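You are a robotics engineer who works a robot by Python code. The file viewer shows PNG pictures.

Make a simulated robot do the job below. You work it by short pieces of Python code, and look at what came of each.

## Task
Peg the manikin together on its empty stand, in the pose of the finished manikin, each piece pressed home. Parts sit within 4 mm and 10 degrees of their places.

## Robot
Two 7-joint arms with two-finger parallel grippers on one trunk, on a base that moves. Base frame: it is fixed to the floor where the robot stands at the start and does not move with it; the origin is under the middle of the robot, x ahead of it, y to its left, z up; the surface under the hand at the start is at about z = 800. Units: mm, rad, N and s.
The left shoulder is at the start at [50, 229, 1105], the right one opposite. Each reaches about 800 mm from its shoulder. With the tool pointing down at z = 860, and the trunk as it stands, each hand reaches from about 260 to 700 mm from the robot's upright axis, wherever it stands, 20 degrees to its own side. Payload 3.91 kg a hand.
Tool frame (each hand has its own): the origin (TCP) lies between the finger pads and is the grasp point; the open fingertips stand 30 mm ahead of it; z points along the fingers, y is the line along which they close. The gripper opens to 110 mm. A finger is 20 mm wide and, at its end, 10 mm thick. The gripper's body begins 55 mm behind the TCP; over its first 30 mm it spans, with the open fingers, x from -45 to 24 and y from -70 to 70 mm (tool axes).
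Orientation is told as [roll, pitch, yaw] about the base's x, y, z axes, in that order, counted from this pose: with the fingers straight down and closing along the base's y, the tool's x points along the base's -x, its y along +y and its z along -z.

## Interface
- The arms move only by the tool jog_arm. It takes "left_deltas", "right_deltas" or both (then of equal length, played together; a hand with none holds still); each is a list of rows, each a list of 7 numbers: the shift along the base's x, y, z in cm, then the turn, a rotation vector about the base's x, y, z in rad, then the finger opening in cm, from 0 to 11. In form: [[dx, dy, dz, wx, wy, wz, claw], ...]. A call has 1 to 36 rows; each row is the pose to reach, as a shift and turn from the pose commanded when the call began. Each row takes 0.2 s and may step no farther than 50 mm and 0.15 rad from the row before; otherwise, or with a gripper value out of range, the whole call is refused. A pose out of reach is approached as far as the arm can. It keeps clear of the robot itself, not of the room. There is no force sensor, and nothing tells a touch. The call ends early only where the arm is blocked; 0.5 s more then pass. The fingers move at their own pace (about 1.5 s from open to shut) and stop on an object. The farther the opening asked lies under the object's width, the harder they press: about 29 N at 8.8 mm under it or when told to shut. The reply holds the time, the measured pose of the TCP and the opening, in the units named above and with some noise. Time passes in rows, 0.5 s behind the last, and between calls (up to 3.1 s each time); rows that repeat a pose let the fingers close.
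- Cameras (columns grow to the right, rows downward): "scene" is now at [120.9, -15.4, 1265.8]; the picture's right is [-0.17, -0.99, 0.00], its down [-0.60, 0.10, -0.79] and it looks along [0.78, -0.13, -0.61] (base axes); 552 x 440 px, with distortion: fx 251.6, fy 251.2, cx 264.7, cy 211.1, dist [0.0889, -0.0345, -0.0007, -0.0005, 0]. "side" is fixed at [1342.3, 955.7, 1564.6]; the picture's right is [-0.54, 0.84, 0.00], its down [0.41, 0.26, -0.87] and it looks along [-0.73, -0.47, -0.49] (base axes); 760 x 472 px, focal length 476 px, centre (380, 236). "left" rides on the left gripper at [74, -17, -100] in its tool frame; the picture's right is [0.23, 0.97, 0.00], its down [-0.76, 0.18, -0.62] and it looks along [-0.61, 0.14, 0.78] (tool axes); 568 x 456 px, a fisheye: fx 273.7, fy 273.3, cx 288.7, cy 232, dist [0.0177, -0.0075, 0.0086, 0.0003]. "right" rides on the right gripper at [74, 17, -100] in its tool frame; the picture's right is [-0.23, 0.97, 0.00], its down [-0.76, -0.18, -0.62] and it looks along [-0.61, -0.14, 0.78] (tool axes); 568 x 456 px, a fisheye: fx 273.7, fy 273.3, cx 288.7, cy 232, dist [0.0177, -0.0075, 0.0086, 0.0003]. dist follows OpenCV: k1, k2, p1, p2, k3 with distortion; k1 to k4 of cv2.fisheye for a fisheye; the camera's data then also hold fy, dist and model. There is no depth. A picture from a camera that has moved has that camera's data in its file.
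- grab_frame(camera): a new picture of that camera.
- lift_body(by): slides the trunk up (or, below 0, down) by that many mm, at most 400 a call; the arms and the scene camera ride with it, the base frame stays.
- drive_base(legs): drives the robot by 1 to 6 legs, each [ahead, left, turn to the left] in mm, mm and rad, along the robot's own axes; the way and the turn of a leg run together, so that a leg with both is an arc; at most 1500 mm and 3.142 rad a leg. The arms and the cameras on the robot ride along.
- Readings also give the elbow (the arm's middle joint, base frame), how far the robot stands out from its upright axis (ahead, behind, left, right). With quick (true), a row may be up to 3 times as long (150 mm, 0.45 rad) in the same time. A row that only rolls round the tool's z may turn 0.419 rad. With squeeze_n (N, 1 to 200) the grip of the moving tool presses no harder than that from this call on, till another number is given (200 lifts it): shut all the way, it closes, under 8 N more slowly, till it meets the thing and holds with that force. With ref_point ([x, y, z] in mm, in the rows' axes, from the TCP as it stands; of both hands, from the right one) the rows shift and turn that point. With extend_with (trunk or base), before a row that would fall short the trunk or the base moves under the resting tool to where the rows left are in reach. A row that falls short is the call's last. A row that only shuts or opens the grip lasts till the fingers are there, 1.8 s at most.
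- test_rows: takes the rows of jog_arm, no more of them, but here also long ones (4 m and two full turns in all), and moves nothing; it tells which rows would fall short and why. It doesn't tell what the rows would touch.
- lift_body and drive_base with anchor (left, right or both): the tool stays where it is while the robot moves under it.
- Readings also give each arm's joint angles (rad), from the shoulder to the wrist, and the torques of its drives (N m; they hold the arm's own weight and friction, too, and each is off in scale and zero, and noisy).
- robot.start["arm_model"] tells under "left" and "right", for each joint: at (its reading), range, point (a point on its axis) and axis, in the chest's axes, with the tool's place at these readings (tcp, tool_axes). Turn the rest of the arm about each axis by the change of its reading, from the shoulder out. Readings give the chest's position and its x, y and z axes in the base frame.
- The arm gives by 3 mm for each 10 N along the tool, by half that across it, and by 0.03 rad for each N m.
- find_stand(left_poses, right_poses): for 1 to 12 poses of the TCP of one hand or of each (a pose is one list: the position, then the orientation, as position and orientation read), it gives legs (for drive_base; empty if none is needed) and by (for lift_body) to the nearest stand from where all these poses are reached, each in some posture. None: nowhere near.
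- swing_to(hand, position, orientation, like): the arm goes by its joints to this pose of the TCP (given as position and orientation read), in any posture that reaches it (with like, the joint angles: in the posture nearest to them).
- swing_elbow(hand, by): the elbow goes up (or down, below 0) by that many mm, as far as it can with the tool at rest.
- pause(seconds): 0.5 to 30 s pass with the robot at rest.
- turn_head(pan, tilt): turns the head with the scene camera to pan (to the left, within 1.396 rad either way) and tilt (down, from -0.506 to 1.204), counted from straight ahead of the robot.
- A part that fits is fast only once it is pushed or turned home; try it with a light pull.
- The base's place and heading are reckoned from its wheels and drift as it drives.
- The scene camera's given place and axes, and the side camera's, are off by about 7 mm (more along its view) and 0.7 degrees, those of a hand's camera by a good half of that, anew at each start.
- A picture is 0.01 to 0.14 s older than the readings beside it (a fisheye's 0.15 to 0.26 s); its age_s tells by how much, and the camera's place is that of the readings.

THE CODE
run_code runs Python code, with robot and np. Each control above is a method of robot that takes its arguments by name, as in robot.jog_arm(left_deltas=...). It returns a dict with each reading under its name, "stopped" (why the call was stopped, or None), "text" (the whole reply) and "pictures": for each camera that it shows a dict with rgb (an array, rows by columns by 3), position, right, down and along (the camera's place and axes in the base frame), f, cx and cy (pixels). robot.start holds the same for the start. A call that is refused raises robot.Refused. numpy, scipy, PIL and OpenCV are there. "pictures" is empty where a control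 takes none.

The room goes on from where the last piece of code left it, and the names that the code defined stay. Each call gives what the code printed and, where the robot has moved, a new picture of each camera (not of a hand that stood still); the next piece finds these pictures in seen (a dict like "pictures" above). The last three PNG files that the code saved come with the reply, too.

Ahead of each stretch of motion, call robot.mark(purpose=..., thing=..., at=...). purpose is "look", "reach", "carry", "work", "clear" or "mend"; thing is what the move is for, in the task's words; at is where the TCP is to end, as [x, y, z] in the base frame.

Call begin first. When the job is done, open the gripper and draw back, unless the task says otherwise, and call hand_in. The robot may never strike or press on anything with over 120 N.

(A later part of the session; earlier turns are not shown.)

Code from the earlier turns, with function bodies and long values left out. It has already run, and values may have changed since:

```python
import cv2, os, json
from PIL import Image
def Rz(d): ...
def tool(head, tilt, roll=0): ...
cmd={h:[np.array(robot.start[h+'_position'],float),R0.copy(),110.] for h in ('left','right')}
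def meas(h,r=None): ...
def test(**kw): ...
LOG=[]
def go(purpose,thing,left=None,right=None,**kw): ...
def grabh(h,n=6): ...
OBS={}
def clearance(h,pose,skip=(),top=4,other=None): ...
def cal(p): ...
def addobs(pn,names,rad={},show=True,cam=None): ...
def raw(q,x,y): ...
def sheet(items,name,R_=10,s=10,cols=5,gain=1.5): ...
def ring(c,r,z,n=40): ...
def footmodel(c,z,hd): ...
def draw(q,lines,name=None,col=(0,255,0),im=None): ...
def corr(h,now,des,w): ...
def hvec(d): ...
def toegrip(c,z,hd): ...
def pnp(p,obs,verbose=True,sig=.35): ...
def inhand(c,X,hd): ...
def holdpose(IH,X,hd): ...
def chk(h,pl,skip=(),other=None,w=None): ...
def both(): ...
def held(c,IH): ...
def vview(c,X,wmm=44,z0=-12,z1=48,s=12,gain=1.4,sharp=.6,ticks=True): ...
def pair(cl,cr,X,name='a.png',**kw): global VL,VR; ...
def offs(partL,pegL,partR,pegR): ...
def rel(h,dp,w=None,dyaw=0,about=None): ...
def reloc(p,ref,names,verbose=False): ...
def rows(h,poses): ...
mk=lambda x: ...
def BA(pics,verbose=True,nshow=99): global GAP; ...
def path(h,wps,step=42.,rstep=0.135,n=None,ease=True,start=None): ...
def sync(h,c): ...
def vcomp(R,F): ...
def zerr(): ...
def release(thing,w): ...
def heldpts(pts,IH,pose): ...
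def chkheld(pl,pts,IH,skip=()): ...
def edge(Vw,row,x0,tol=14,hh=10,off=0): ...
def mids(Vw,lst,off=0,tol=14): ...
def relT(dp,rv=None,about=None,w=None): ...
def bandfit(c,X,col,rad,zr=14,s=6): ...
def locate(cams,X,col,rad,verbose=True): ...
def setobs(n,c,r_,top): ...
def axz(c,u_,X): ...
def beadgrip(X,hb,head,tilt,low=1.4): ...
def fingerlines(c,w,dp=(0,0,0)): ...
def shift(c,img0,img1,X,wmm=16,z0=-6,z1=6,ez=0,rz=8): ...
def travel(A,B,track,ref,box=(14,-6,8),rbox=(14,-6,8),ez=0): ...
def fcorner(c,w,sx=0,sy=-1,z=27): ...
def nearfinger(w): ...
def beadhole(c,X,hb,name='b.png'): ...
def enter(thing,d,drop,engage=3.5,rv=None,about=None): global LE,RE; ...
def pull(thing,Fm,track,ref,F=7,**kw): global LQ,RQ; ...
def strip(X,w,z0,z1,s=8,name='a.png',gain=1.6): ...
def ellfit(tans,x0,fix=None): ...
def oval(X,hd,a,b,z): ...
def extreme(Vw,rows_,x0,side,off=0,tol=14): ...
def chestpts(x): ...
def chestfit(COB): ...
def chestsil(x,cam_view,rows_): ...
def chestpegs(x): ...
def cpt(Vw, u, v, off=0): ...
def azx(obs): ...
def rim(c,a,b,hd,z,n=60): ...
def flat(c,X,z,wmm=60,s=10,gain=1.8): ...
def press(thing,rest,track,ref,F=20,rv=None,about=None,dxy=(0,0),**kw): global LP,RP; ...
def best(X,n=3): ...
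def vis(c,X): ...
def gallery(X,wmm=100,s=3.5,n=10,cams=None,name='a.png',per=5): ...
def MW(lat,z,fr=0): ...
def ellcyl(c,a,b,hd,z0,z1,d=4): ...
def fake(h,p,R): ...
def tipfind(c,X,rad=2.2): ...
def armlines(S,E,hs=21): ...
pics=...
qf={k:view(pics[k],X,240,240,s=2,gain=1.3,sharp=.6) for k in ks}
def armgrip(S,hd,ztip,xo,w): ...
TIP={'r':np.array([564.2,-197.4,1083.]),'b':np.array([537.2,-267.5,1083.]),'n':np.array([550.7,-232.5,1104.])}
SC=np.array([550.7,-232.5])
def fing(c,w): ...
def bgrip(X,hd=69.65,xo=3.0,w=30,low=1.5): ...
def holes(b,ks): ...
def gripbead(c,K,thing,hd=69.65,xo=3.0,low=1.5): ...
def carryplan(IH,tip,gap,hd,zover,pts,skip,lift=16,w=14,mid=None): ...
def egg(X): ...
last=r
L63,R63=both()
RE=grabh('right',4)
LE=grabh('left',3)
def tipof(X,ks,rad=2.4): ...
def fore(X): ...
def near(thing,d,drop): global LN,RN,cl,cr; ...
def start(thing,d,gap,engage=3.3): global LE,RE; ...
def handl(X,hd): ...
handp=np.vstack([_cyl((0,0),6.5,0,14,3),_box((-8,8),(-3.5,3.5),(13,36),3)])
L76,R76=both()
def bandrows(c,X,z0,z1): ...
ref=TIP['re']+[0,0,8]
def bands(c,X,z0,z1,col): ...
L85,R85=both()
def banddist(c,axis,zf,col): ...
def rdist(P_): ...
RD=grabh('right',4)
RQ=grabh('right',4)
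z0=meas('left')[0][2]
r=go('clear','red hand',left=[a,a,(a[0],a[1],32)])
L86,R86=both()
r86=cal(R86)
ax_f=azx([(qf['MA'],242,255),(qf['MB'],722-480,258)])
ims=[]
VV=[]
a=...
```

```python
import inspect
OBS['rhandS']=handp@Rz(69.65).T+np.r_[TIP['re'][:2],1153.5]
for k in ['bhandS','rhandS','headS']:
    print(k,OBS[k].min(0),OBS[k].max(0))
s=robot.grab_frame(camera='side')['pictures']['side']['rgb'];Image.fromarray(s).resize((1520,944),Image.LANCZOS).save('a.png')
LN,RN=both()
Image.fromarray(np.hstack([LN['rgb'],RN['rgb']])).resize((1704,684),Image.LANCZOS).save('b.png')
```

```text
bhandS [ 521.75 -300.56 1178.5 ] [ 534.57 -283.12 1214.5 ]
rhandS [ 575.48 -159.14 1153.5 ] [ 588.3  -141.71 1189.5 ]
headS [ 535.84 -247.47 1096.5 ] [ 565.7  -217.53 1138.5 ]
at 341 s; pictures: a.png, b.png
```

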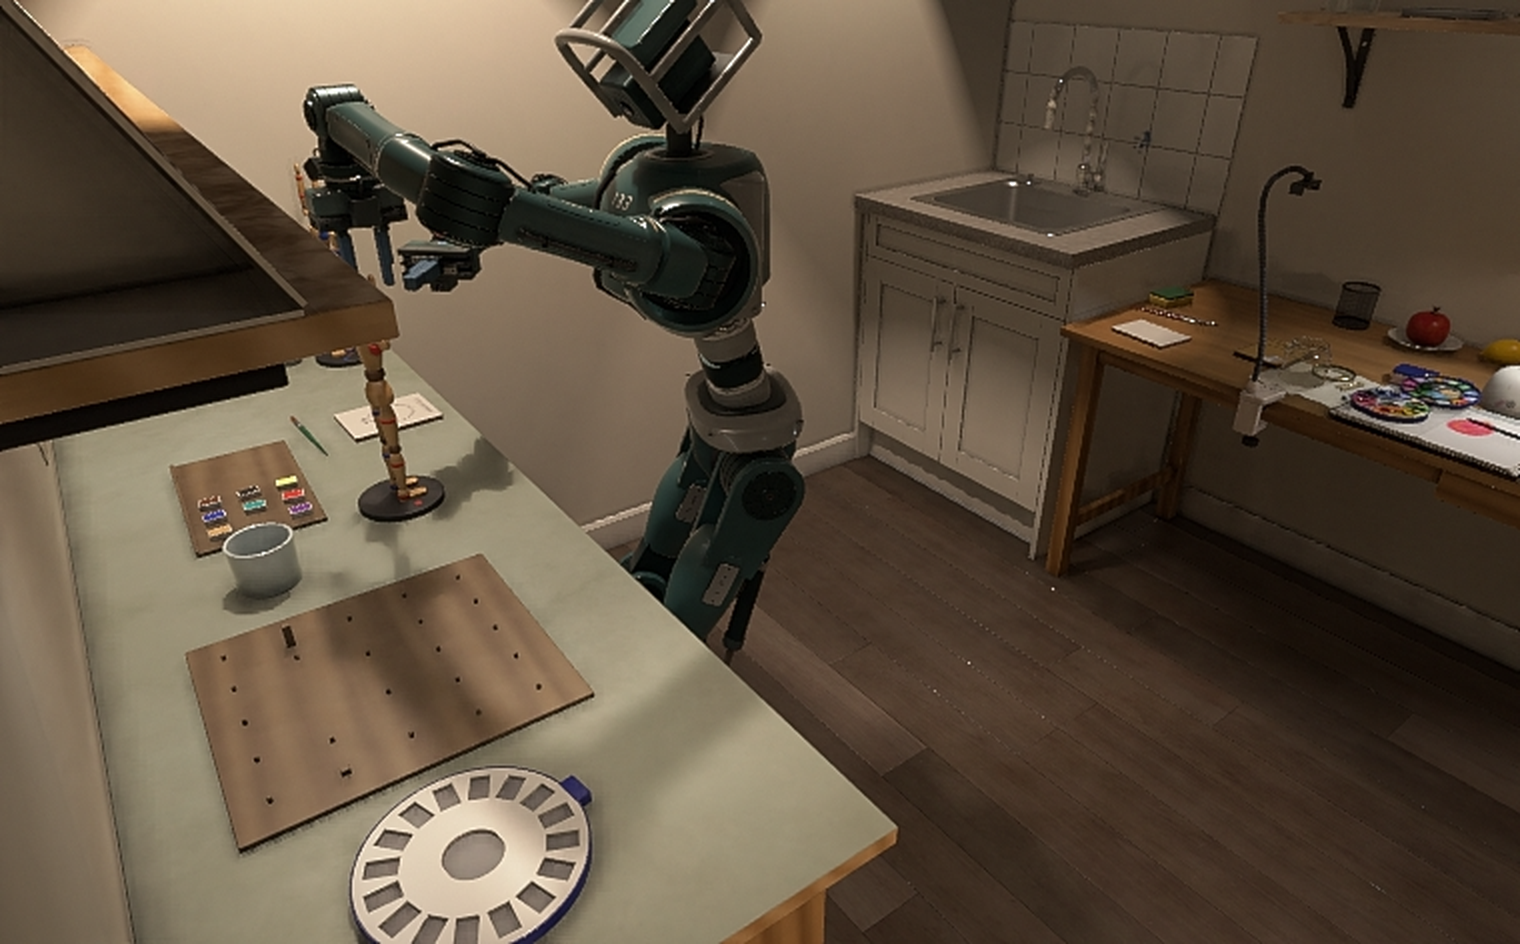

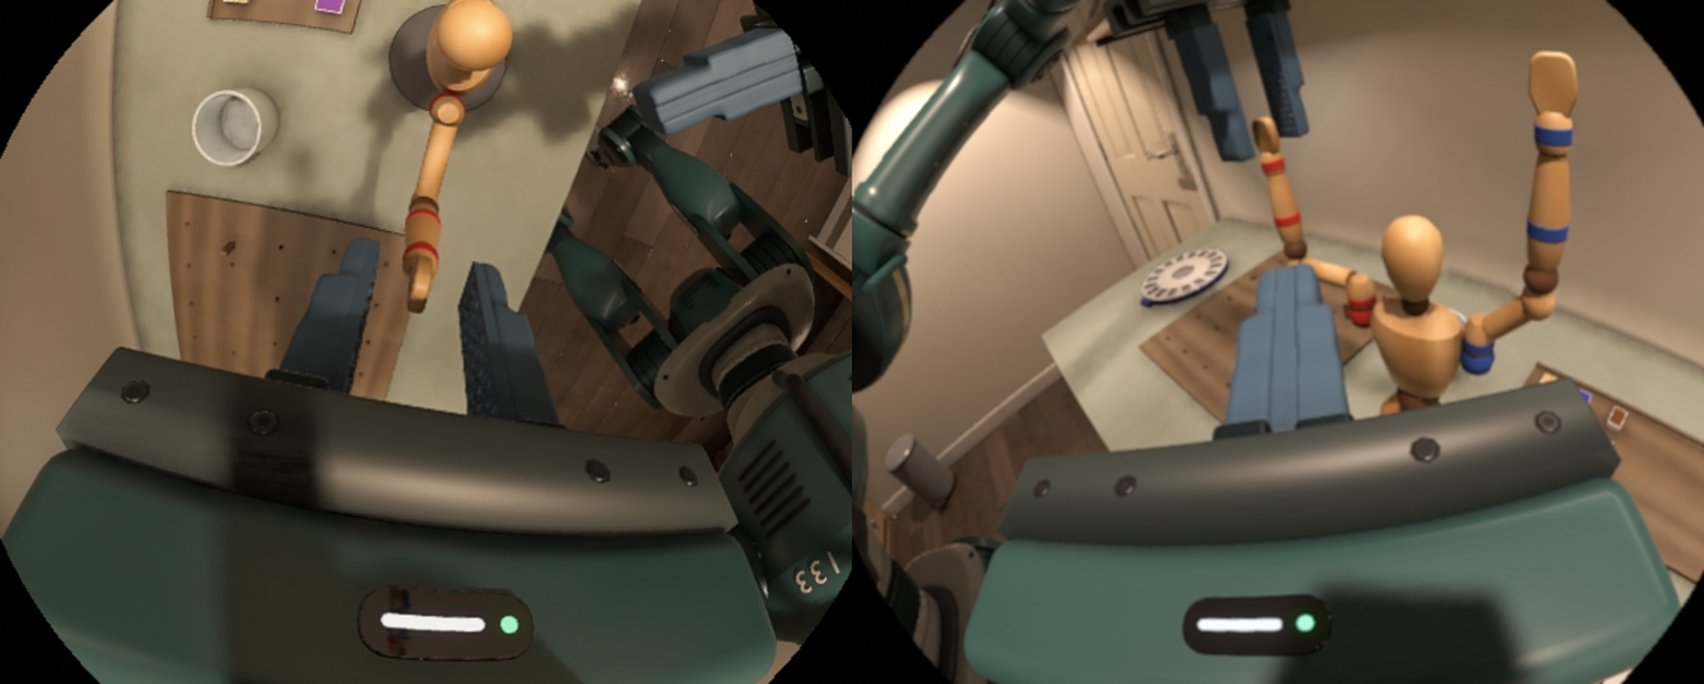

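```python
Rg=tool(69.65,0)
G=np.array([528.4,-291.9,1226.5])
p0=cmd['left'][0]
wps=[(p0+(G-p0)*.25+[0,0,14],Rg,36),(p0+(G-p0)*.7+[0,0,12],Rg,36),(G,Rg,30)]
pl=path('left',wps,step=35)
for p in pl: print(p[0],round(p[2],1))
dense=path('left',wps,n=40,ease=False)
print(chk('left',dense,other=cmd['right']))
print(test(left=pl))
# look at the blue hand's place from the observer
cr=cal(RN)
print(banddist(cr,TIP['be'][:2]+[-2,-2],1149,'blue'))
print([ (l['clock'],l['left_position'],l['left_width']) for l in LOG[-26:]])
```

```text
[ 575.76 -164.64 1211.52] 33.7
[ 565.05 -193.41 1223.24] 36.0
[ 553.41 -224.7  1229.1 ] 36.0
[ 541.62 -256.37 1230.67] 35.0
[ 533.44 -278.36 1228.78] 31.9
[ 529.34 -289.38 1226.99] 30.4
[ 528.4 -291.9 1226.5] 30.0
[(9.3, 39, 'fingers', 'bhandS'), (9.9, 38, 'fingers', 'bhandS'), (10.4, 37, 'fingers', 'bhandS'), (10.7, 0, 'fingers', 'rhandS')]
every row is in reach
[1187.12 1151.54   35.58  150.91]
[(307.6, [583.5, -148.5, 1127.7], 14.1), (308.6, [584.2, -148.7, 1126.9], 30.0), (311.9, [799.5, -30.2, 850.5], 36.0), (312.7, [799.5, -30.3, 850.5], 14.1), (316.0, [582.0, -149.6, 1166.8], 14.0), (316.9, [584.0, -149.0, 1160.8], 14.0), (317.8, [582.2, -148.9, 1154.9], 14.0), (318.7, [582.7, -148.6, 1148.7], 14.0), (319.6, [584.2, -147.8, 1150.5], 14.0), (320.4, [583.8, -146.5, 1151.3], 34.0), (324.3, [753.0, 48.9, 853.6], 30.6), (325.2, [754.1, 49.9, 853.7], 4.8), (328.9, [582.6, -151.5, 1218.5], 4.8), (329.8, [581.2, -151.4, 1210.6], 4.8), (330.7, [582.2, -150.6, 1206.6], 4.8), (331.6, [581.6, -150.3, 1201.2], 4.8), (332.5, [582.2, -151.7, 1201.4], 4.8), (333.3, [582.4, -149.7, 1204.8], 31.9), (334.3, [582.3, -149.7, 1204.8], 4.8), (335.2, [581.2, -150.3, 1204.7], 4.8), (336.1, [582.8, -150.6, 1214.1], 4.8), (337.0, [582.2, -149.9, 1208.2], 4.8), (337.9,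 [581.8, -148.9, 1202.5], 4.8), (338.8, [581.9, -150.1, 1201.6], 4.8), (339.5, [582.1, -150.5, 1201.8], 4.8), (340.6, [581.3, -149.9, 1202.3], 31.8)]
at 341 s; pictures: scene, side
```

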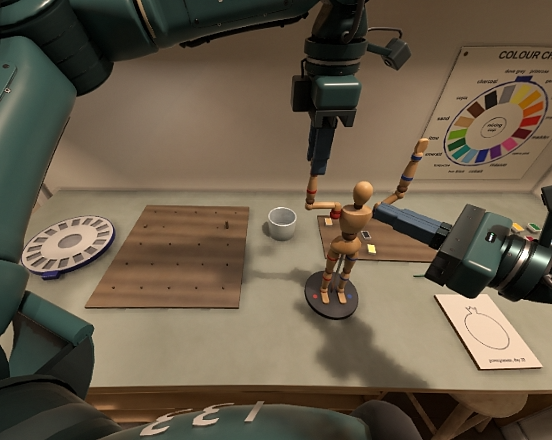

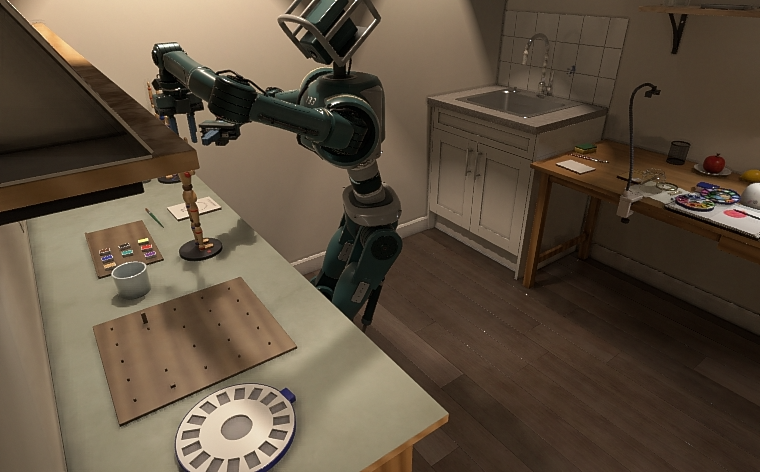

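```python
wps=[(p0+(G-p0)*.25+[0,0,14],Rg,40),(p0+(G-p0)*.7+[0,0,12],Rg,40),(G,Rg,32)]
pl=path('left',wps,step=35)
R_before=RN
r=go('mend','blue hand',left=pl)
LN,RN=both();cl=cal(LN);cr=cal(RN)
pair(cl,cr,TIP['bw'],wmm=60,z0=-32,z1=40,s=10,gain=1.6)
Image.fromarray(np.hstack([LN['rgb'],RN['rgb']])).resize((1704,684),Image.LANCZOS).save('b.png')
print(bands(cr,TIP['bw']+[0,-2,0],-50,3,'blue'))
```

```text
left at [ 527.3 -292.4 1226.1] err [-1.1 -0.5 -0.4] rot [0.13, -0.29, -0.27] w 32.7 chest z 1209.7 t 342.3
views: centre columns 300.0 900.0 row 400 sight 78.2 -7.6
[ -1.54 -40.03]
at 342 s; pictures: scene, left, side, a.png, b.png
```

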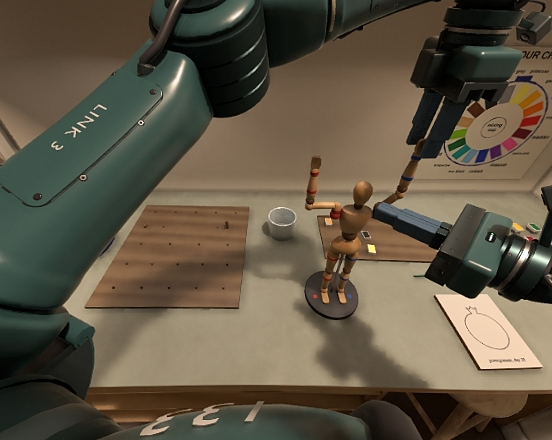

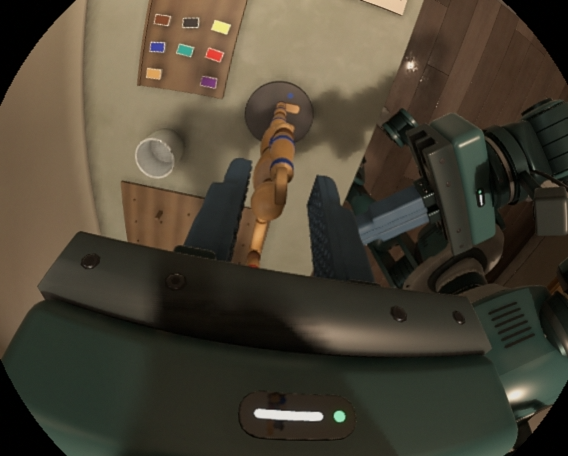

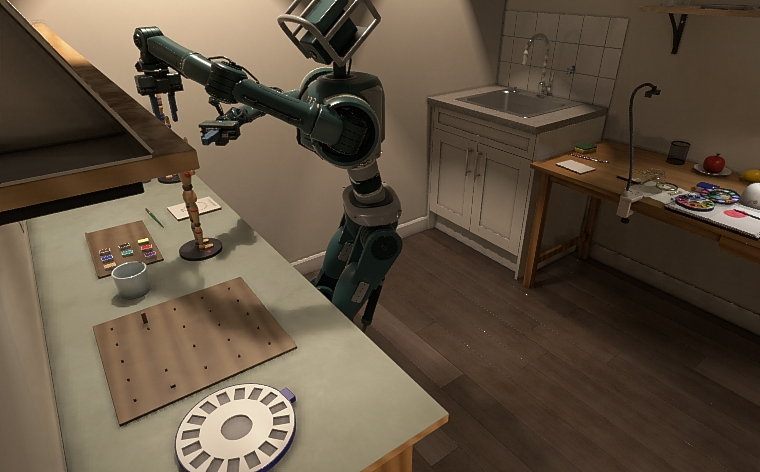

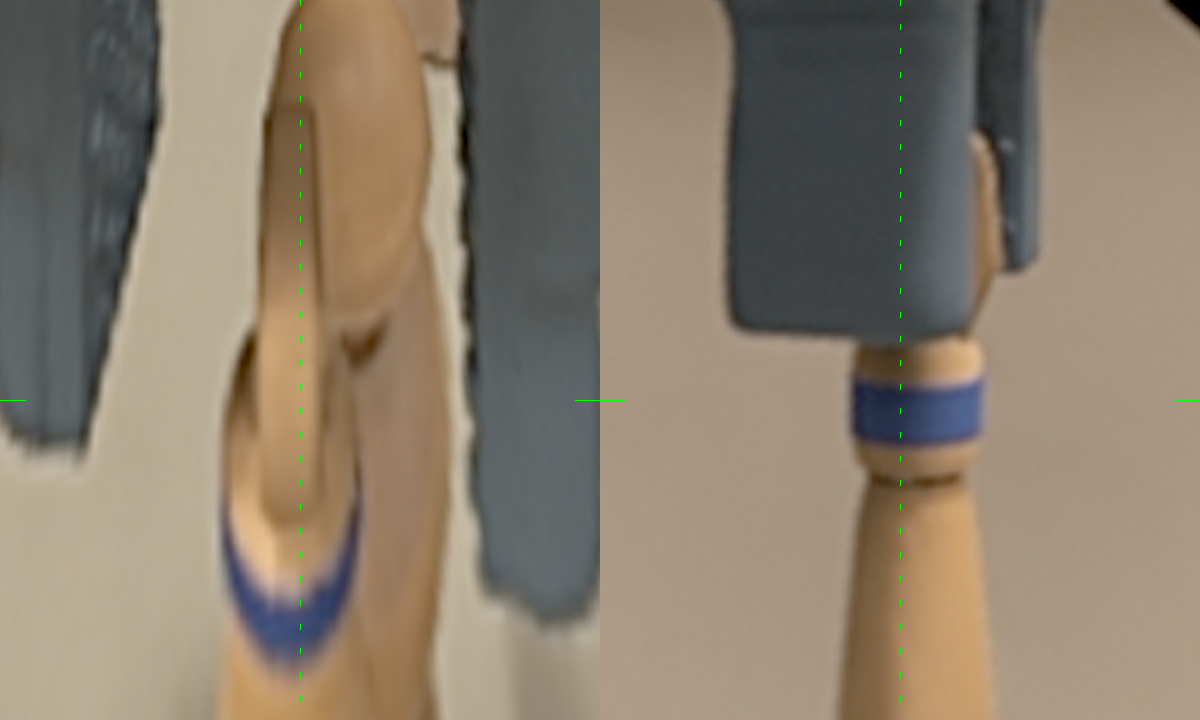

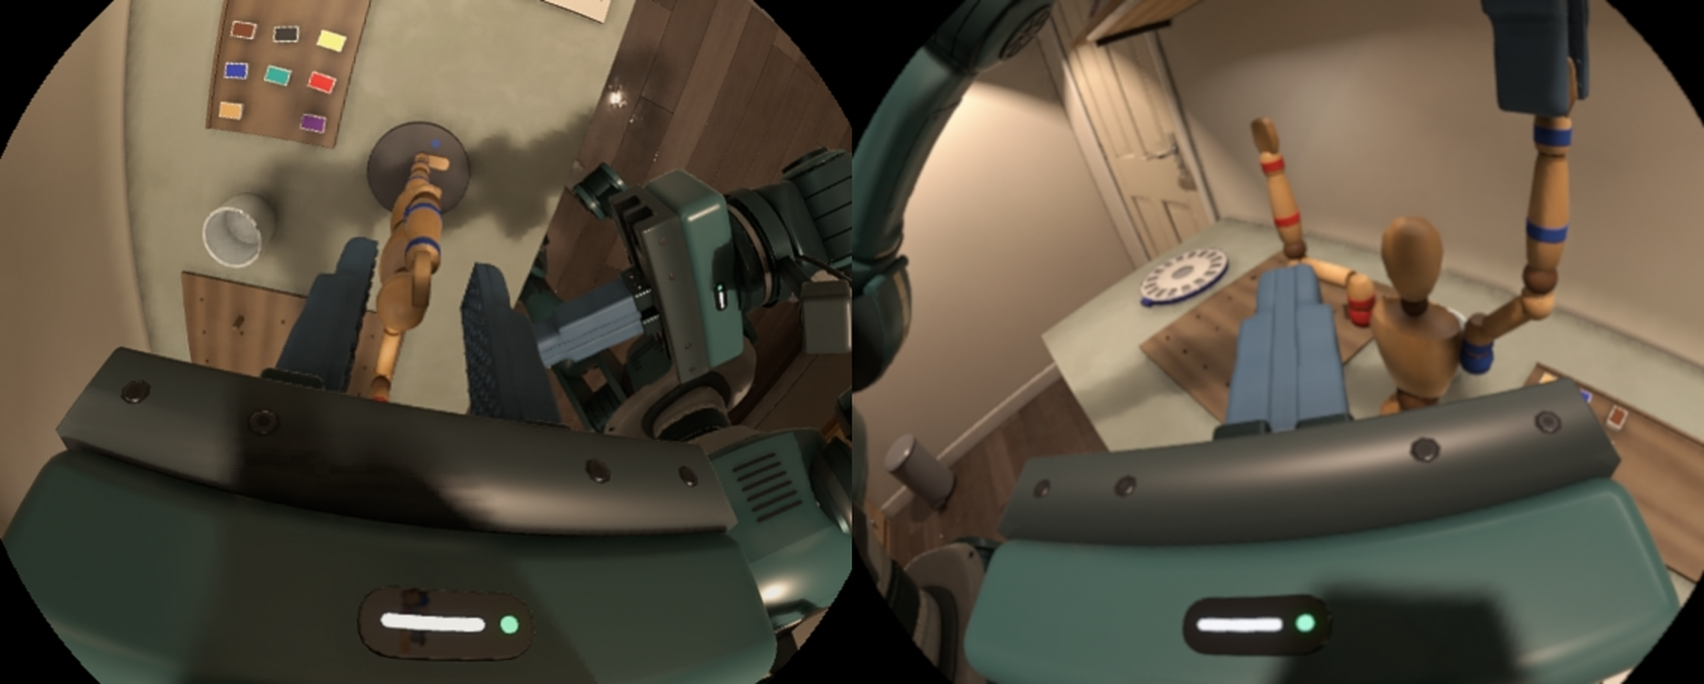

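```python
r=go('mend','blue hand',left=[rel('left',[0,0,0],w=0)])
RG=grabh('right',4);print(bands(cal(RG),TIP['bw']+[0,-2,0],-50,3,'blue'), shift(cal(RN),RN['rgb'],RG['rgb'],TIP['be']+[0,0,8],26,-14,10))
a=rel('left',[0,0,10.3])
r=go('mend','blue hand',left=[rel('left',[0,0,5]),a,a,a])
LN,RN=both();cl=cal(LN);cr=cal(RN)
pair(cl,cr,TIP['bw'],wmm=50,z0=-32,z1=32,s=12,gain=1.6)
```

```text
left at [ 527.6 -292.4 1226.2] err [-0.8 -0.5 -0.3] rot [0.08, -0.27, -0.32] w 4.9 chest z 1209.7 t 343.1
[ -1.91 -40.43] (0.26, -0.05, 0.99)
left at [ 529.9 -292.5 1236.9] err [ 1.5 -0.6  0.1] rot [0.17, -0.19, -0.27] w 4.9 chest z 1209.7 t 344.0
views: centre columns 300.0 900.0 row 384 sight 80.2 -7.6
at 344 s; pictures: scene, left, side, a.png
```

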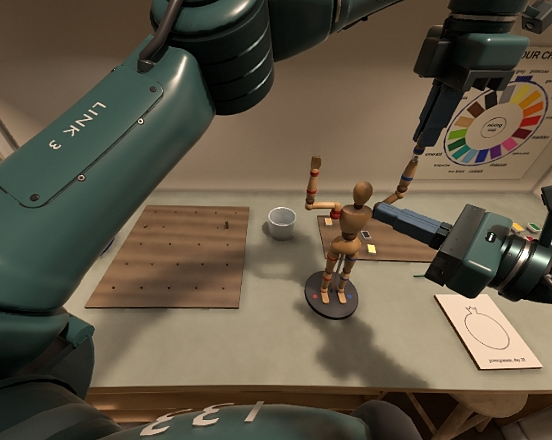

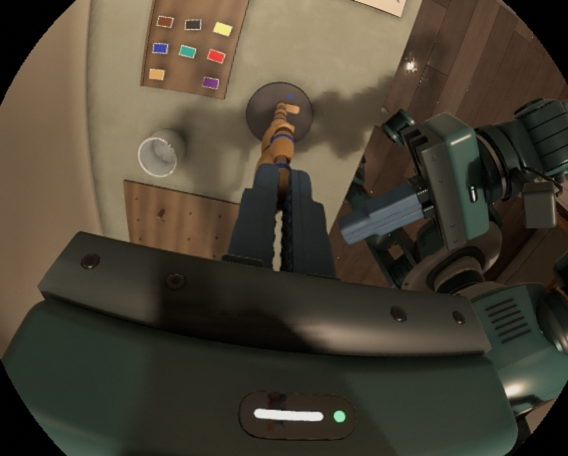

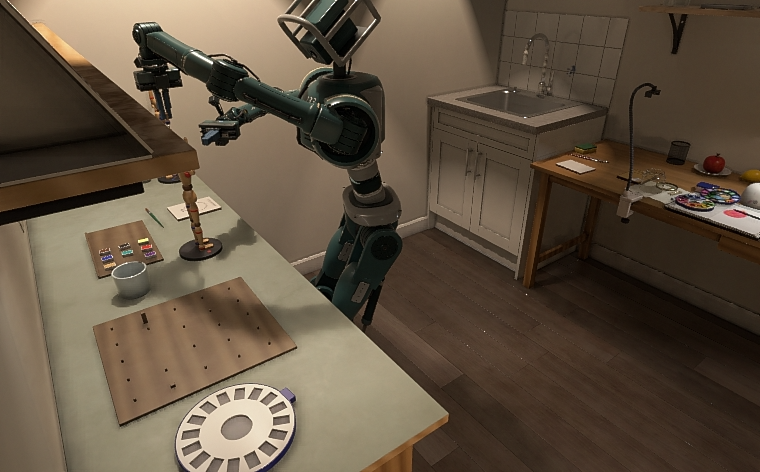

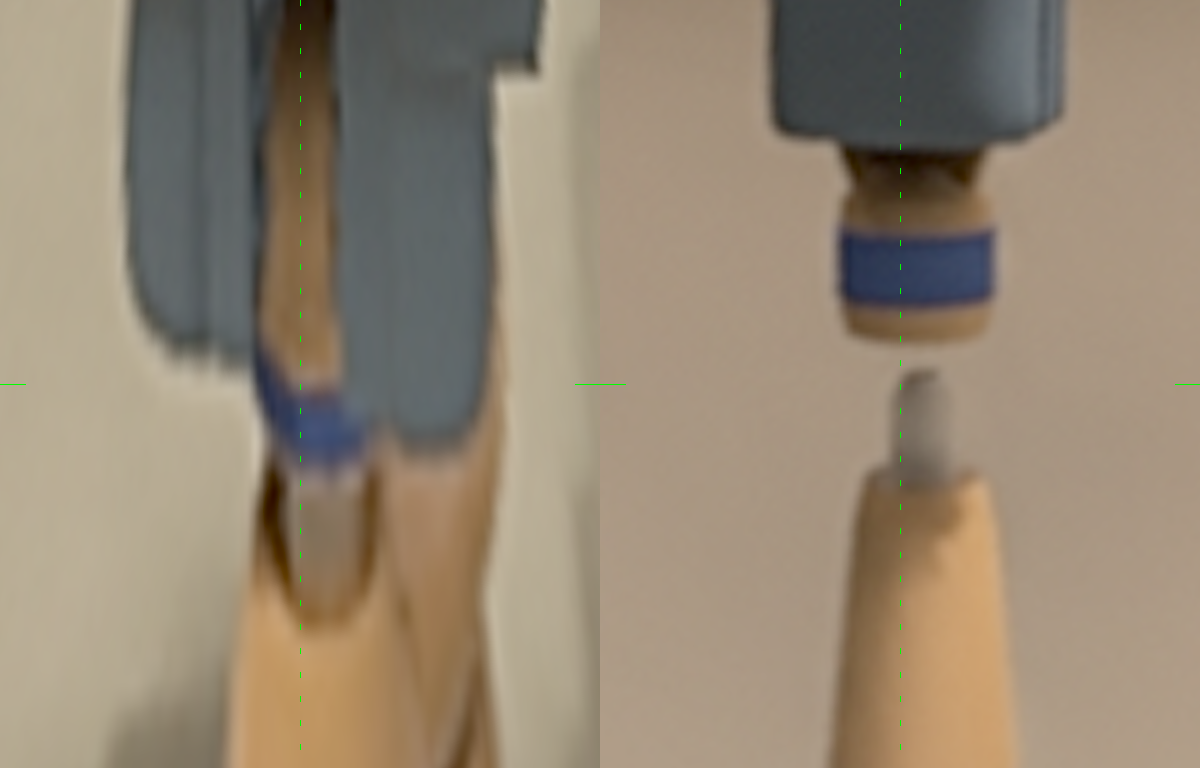

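```python
d=offs(324,322,917.5,921);print(d)
start('blue hand',d,2.5)
pair(cal(LE),cal(RE),TIP['bw'],wmm=50,z0=-32,z1=32,s=12,gain=1.6)
print(bands(cal(RN),TIP['bw']+[0,-2,0],-50,15,'blue'),bands(cal(RE),TIP['bw']+[0,-2,0],-50,9,'blue'))
print(shift(cal(RN),RN['rgb'],RE['rgb'],TIP['be']+[0,0,8],26,-14,10))
```

```text
[0.22 0.27 0.  ]
left at [ 528.3 -293.7 1230.9] err [ 0.12 -1.53 -0.1 ] rot [0.13, -0.3, -0.38] w 4.9 chest z 1209.7 t 344.9
 entry lag [-1.38 -0.93 -0.2 ] [15.7, 3.26, 3.91, -2.68, -0.09, 0.03, 0.11]
views: centre columns 300.0 900.0 row 384 sight 78.7 -7.6
[  9.41 -40.4 ] [  3.79 -40.32]
(0.07, 0.0, 0.99)
at 345 s; pictures: scene, left, side, a.png
```

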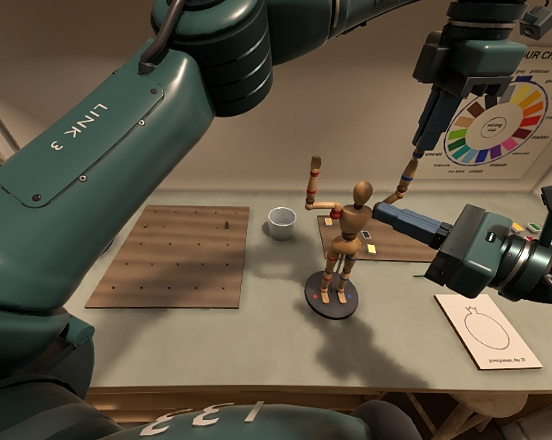

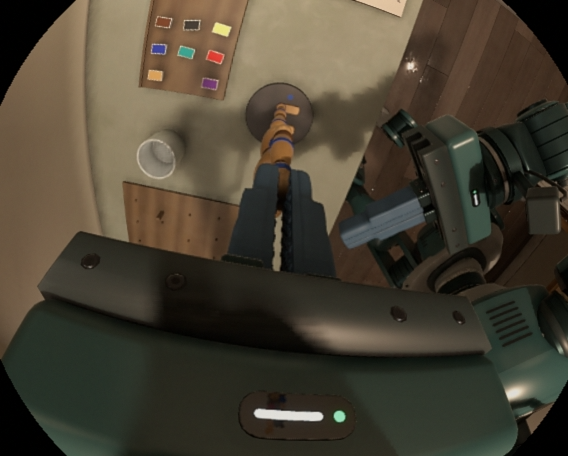

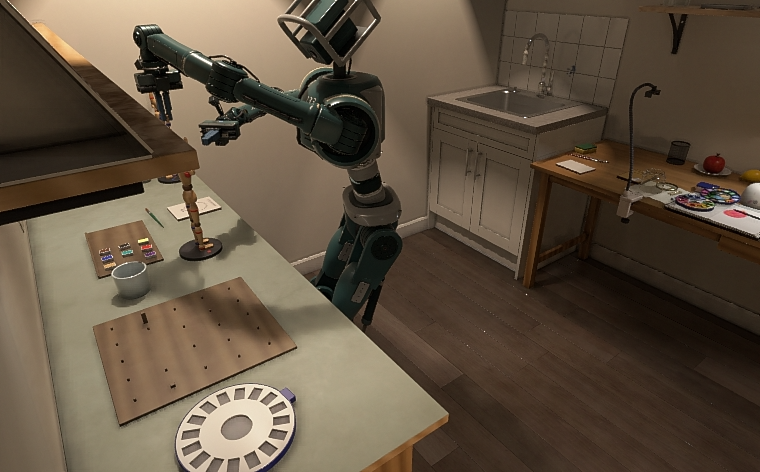

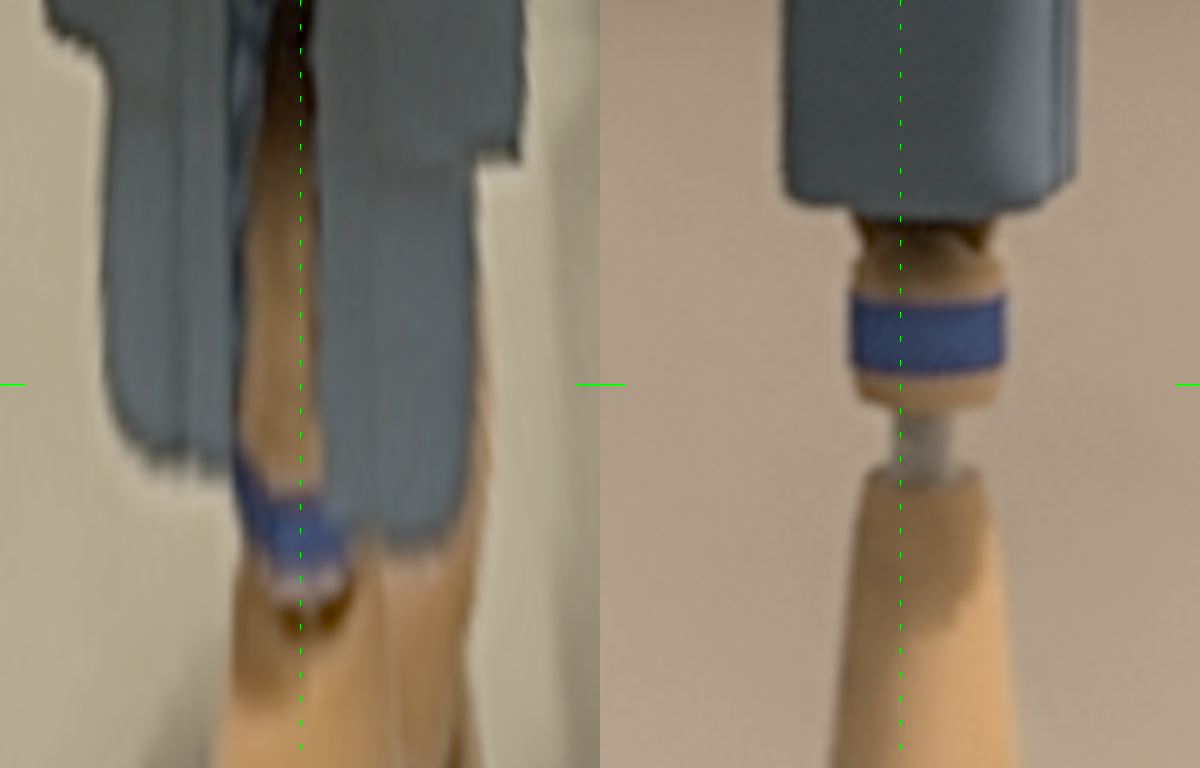

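```python
zE=cmd['left'][0][2]
Fm,dz=press('blue hand',6.8,TIP['bw']+[0,0,4],ref=TIP['be']+[0,0,8],F=22,dxy=(0.05,0.35),box=(26,-6,14),rbox=(26,-14,10))
pair(cal(LP),cal(RP),TIP['bw'],wmm=50,z0=-32,z1=32,s=12,gain=1.6)
b=bands(cal(RP),TIP['bw']+[0,-2,0],-50,3,'blue');print(b,b[0]-b[-1],cmd['left'][0],zE)
```

```text
left at [ 527.8 -292.9 1224.1] err [-0.43 -1.08  6.5 ] rot [-0.42, -0.46, -0.26] w 4.9 chest z 1209.7 t 346.0
  part (-0.51, -7.31, 0.99) reference (0.14, -0.35, 1.0) -> moved up -6.96
 pressed: part -7.0 hand -6.8 of -6.8 force about 21 [8.64, 1.8, 1.19, -0.34, -0.01, 0.64, 0.12]
views: centre columns 300.0 900.0 row 384 sight 78.3 -8.0
[ -3.43 -40.69] 37.25879447364092 [ 528.23 -291.82 1217.6 ] 1231.0
at 346 s; pictures: scene, left, side, a.png
```

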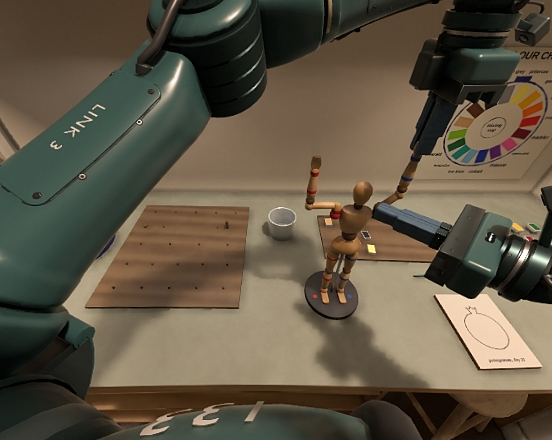

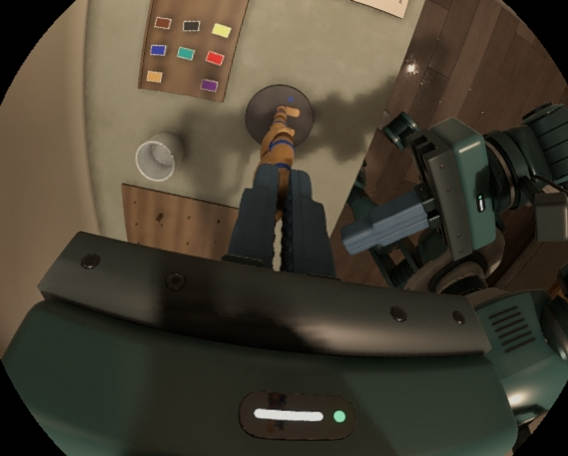

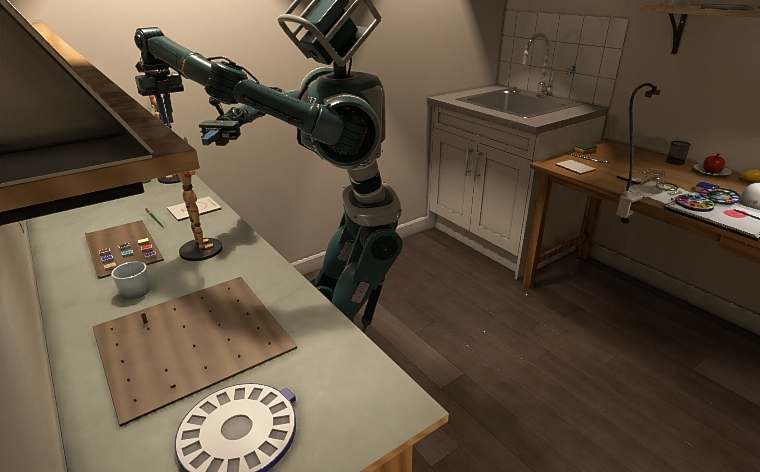

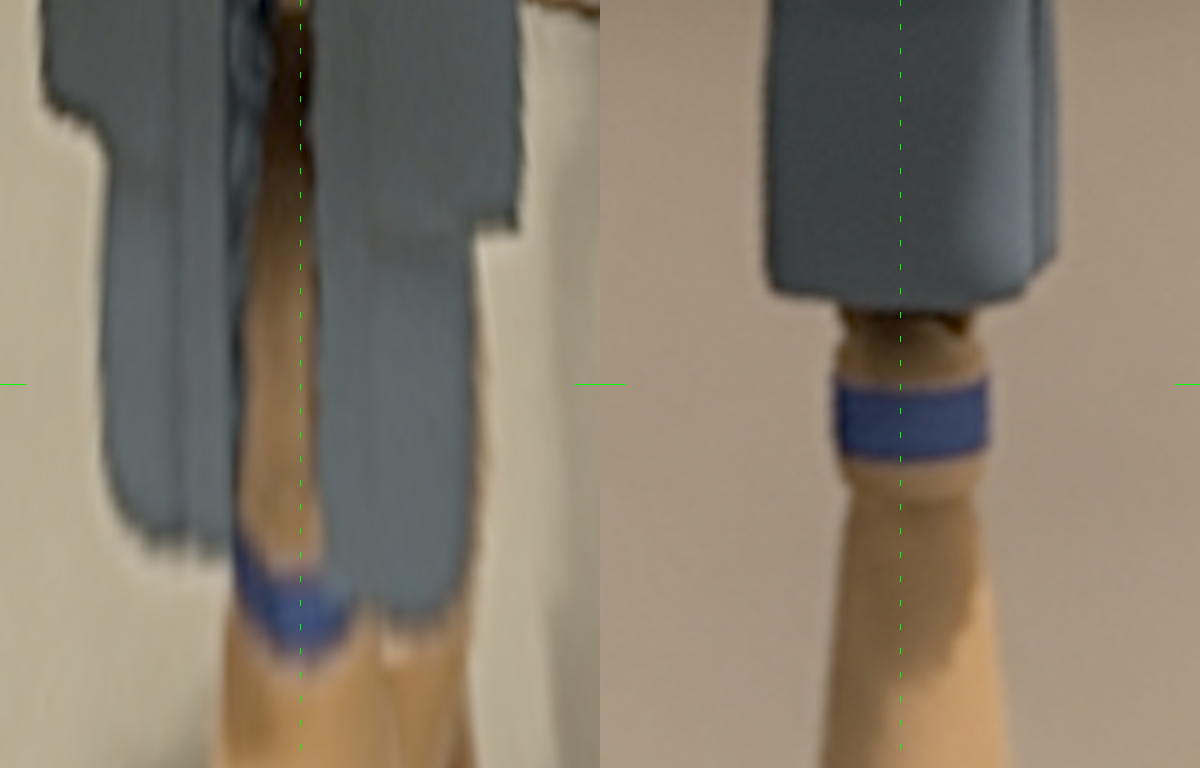

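```python
zn=zE-6.8
def atz(z,w=None):
    return rel('left',[0,0,z-cmd['left'][0][2]],w=w)
a=atz(zn+1.0)
r=go('work','blue hand',left=[atz(zn-1),atz(zn+.3),a,a]);RQ=grabh('right',6)
b=bands(cal(RQ),TIP['bw']+[0,-2,0],-50,3,'blue');print(b,b[0]-b[-1],r['left_joint torques'])
travel(RP,RQ,TIP['bw']+[0,0,4],TIP['be']+[0,0,8],box=(26,-6,14),rbox=(26,-14,10))
pair(cal(RP),cal(RQ),TIP['bw'],wmm=50,z0=-32,z1=32,s=12,gain=1.6)
```

```text
left at [ 528.9 -292.6 1225.4] err [ 0.67 -0.78  0.2 ] rot [0.06, -0.33, -0.15] w 4.9 chest z 1209.4 t 346.8
[ -3.5  -40.79] 37.28104518076038 [17.36, 2.91, 4.6, -2.11, -0.02, -0.09, 0.1]
  part (0.13, 0.54, 1.0) reference (-0.11, 0.4, 1.0) -> moved up 0.14
views: centre columns 300.0 900.0 row 384 sight -8.0 -7.8
at 347 s; pictures: scene, side, a.png
```

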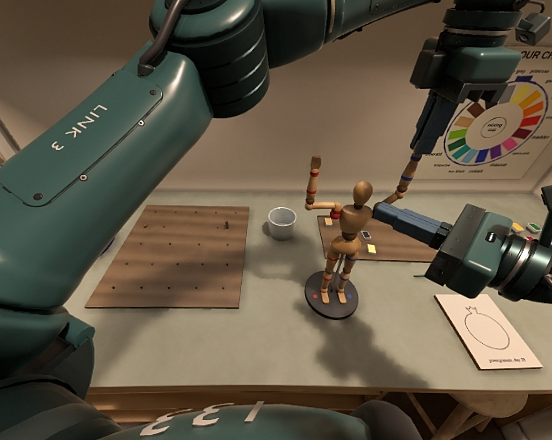

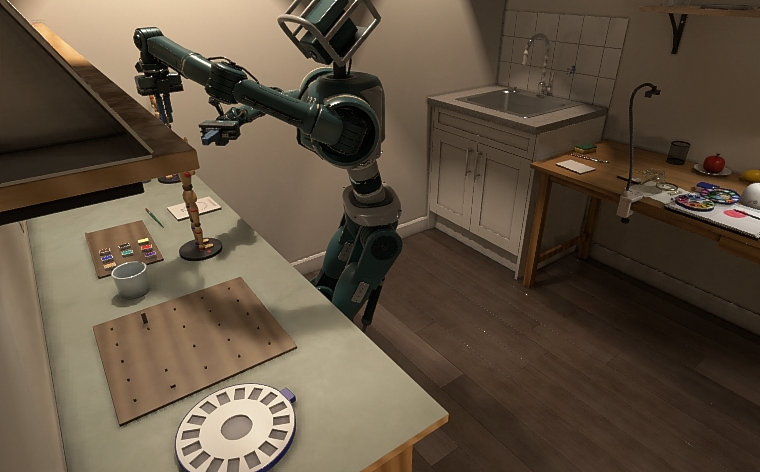

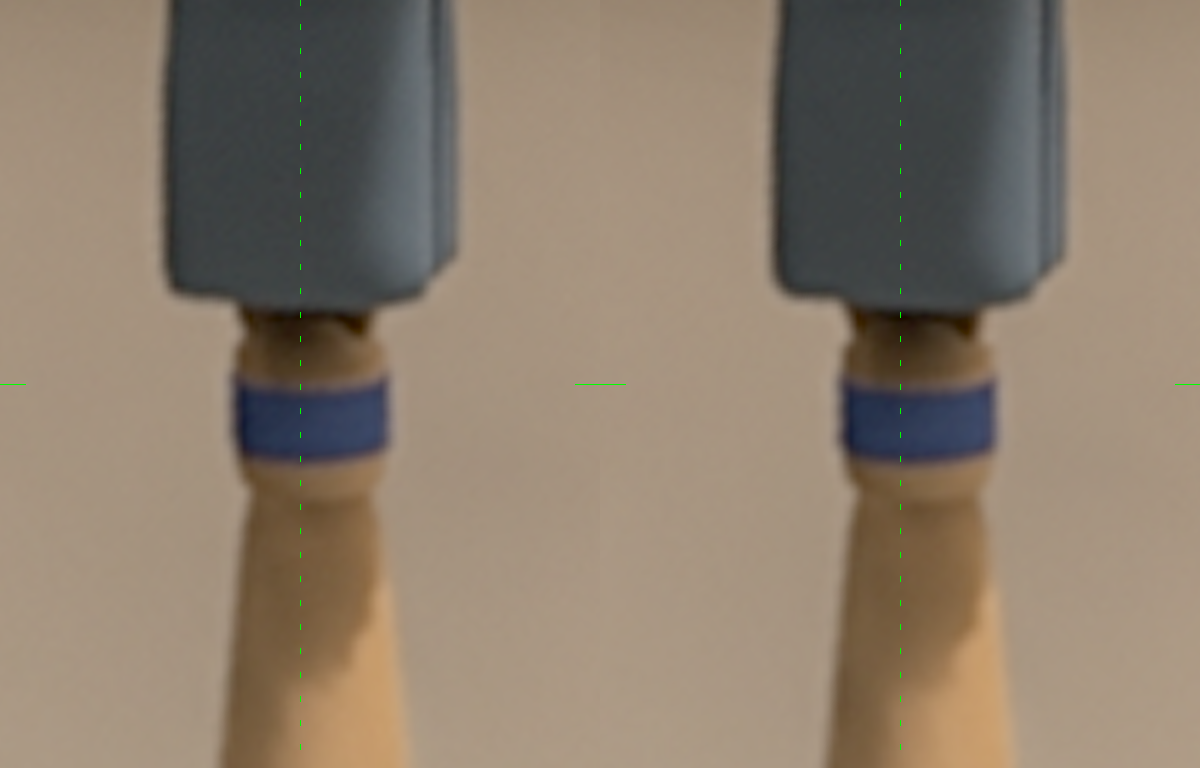

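```python
a=atz(zn-.7)
r=go('clear','blue hand',left=[a,a,atz(zn-.7,w=34)])
LN,RN=both();cl=cal(LN);cr=cal(RN)
b=bands(cr,TIP['bw']+[0,-2,0],-50,3,'blue');print(b,b[0]-b[-1],r['left_joint torques'])
pair(cl,cr,TIP['bw'],wmm=50,z0=-32,z1=32,s=12,gain=1.6)
```

```text
left at [ 529.5 -293.  1223.3] err [ 1.27 -1.18 -0.2 ] rot [0.06, -0.33, -0.15] w 33.7 chest z 1209.5 t 347.9
[ -3.58 -40.89] 37.3148383405067 [16.18, 3.21, 4.2, -2.02, -0.13, -0.04, 0.07]
views: centre columns 300.0 900.0 row 384 sight 79.4 -7.7
at 348 s; pictures: scene, left, side, a.png
```

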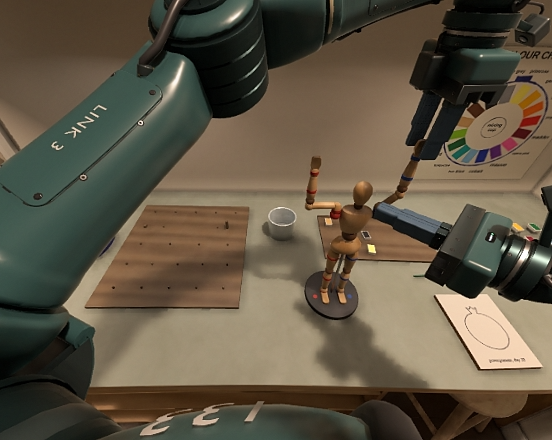

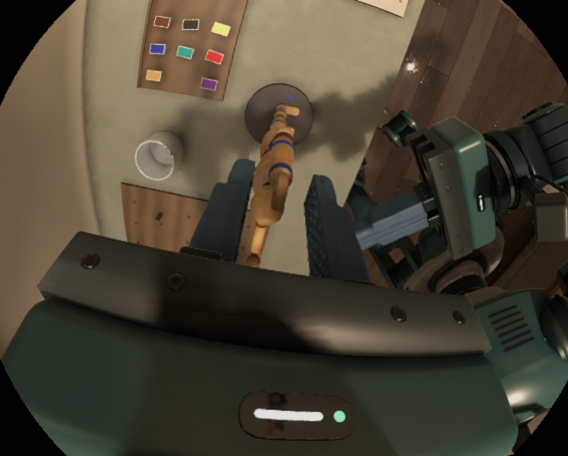

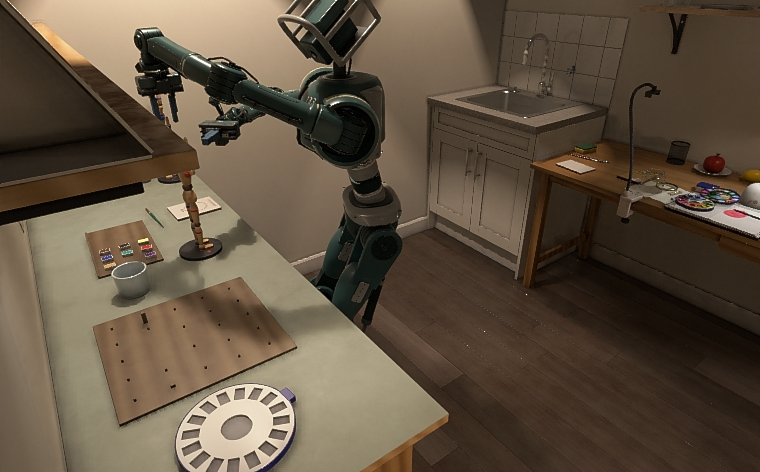

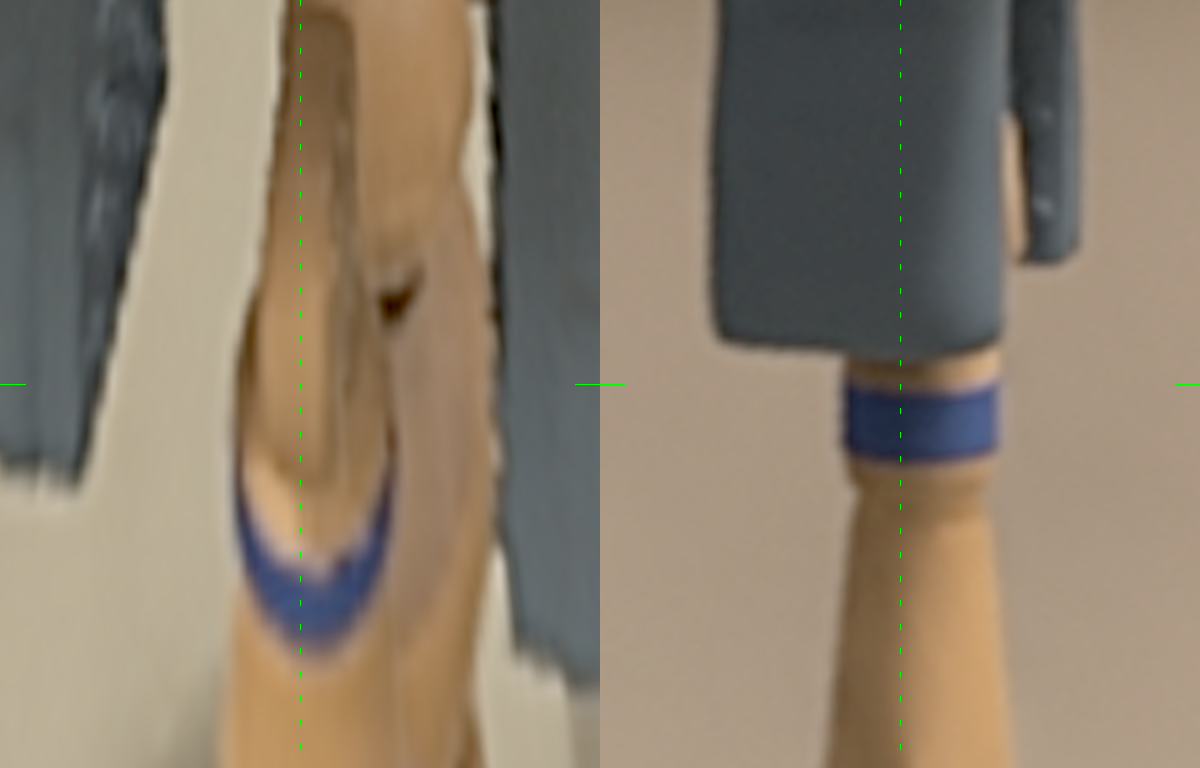

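```python
pL,RL,_=cmd['left'];pR,RR,_=cmd['right']
lw=[(pL+[0,0,22],RL,44),(pL+[2,14,39],RL,60),(np.array([520.,-190,1262]),RL,80),(np.array([490.,-30,1240]),tool(55,0),90)]
rw=[(pR-RR[:,2]*50,RR,20),(pR-RR[:,2]*125+[0,0,0],RR,80)]
pl=path('left',lw,step=38);pr=path('right',rw,n=len(pl))
print(len(pl),test(left=pl,right=pr))
dl=path('left',lw,n=60,ease=False);dr=path('right',rw,n=60,ease=False)
print(chk('left',dl,other=cmd['right']));print(chk('right',dr))
print([min(x for x in clearance('left',a,top=30,other=b) if x[2]=='other hand')[0] for a,b in list(zip(dl,dr))[::8]])
for a in pl: print(a[0],round(a[2]))
print(last['text'])
```

```text
11 every row is in reach
[(13.3, 0, 'fingers', 'bhandS'), (15.7, 1, 'fingers', 'bhandS'), (16.9, 2, 'fingers', 'bhandS'), (18.0, 3, 'fingers', 'bhandS')]
[(50.9, 0, 'fingers', 'headS'), (52.2, 1, 'fingers', 'headS'), (53.5, 2, 'fingers', 'headS'), (54.8, 3, 'fingers', 'headS')]
[72.4, 90.1, 83.0, 89.9, 109.0, 138.9, 173.9, 206.5]
[ 528.23 -291.82 1242.66] 43
[ 530.06 -270.8  1262.49] 62
[ 526.8  -237.8  1262.37] 70
[ 521.63 -201.3  1262.11] 77
[ 516.66 -167.33 1261.26] 81
[ 511.18 -133.82 1258.43] 83
[ 505.07 -100.47 1253.86] 86
[ 498.34  -67.28 1247.92] 88
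[ 493.27  -44.16 1243.13] 89
[ 490.62  -32.63 1240.59] 90
[ 490.  -30. 1240.] 90
clock: 347.9
left_position: [529.5, -293.0, 1223.3]
left_orientation: [-0.005, -0.003, 1.213]
left_width: 33.7
left_joint angles: [2.0, -0.094, -1.625, 0.763, -1.206, 1.812, -0.241]
left_joint torques: [16.18, 3.21, 4.2, -2.02, -0.13, -0.04, 0.07]
left_elbow: [542.5, -4.5, 1336.4]
right_position: [460.3, -213.4, 1142.8]
right_orientation: [-0.025, 1.53, -2.725]
right_width: 0.1
right_joint angles: [1.175, 0.984, -1.333, 2.187, -1.131, 0.108, -0.67]
right_joint torques: [15.19, 1.91, 4.41, 2.0, -0.05, -0.58, -0.07]
right_elbow: [0.9, -384.0, 1144.8]
left joints allow a turn about the tool's z of: [2.793, -3.316]
trunk travel left (down, up): [-429.0, 74.0]
robot x, y, heading: [183.7, 105.2, -0.799]
stands out: [598.0, 295.0, 295.0, 539.0]
chest position: [185.0, 106.7, 1209.5]
chest axes: [[0.6978, -0.7163, 0.0], [0.7163, 0.6978, 0.0], [0.0, 0.0, 1.0]]
head pan, tilt: [0.421, 0.7]
at 348 s; pictures: scene, side
```

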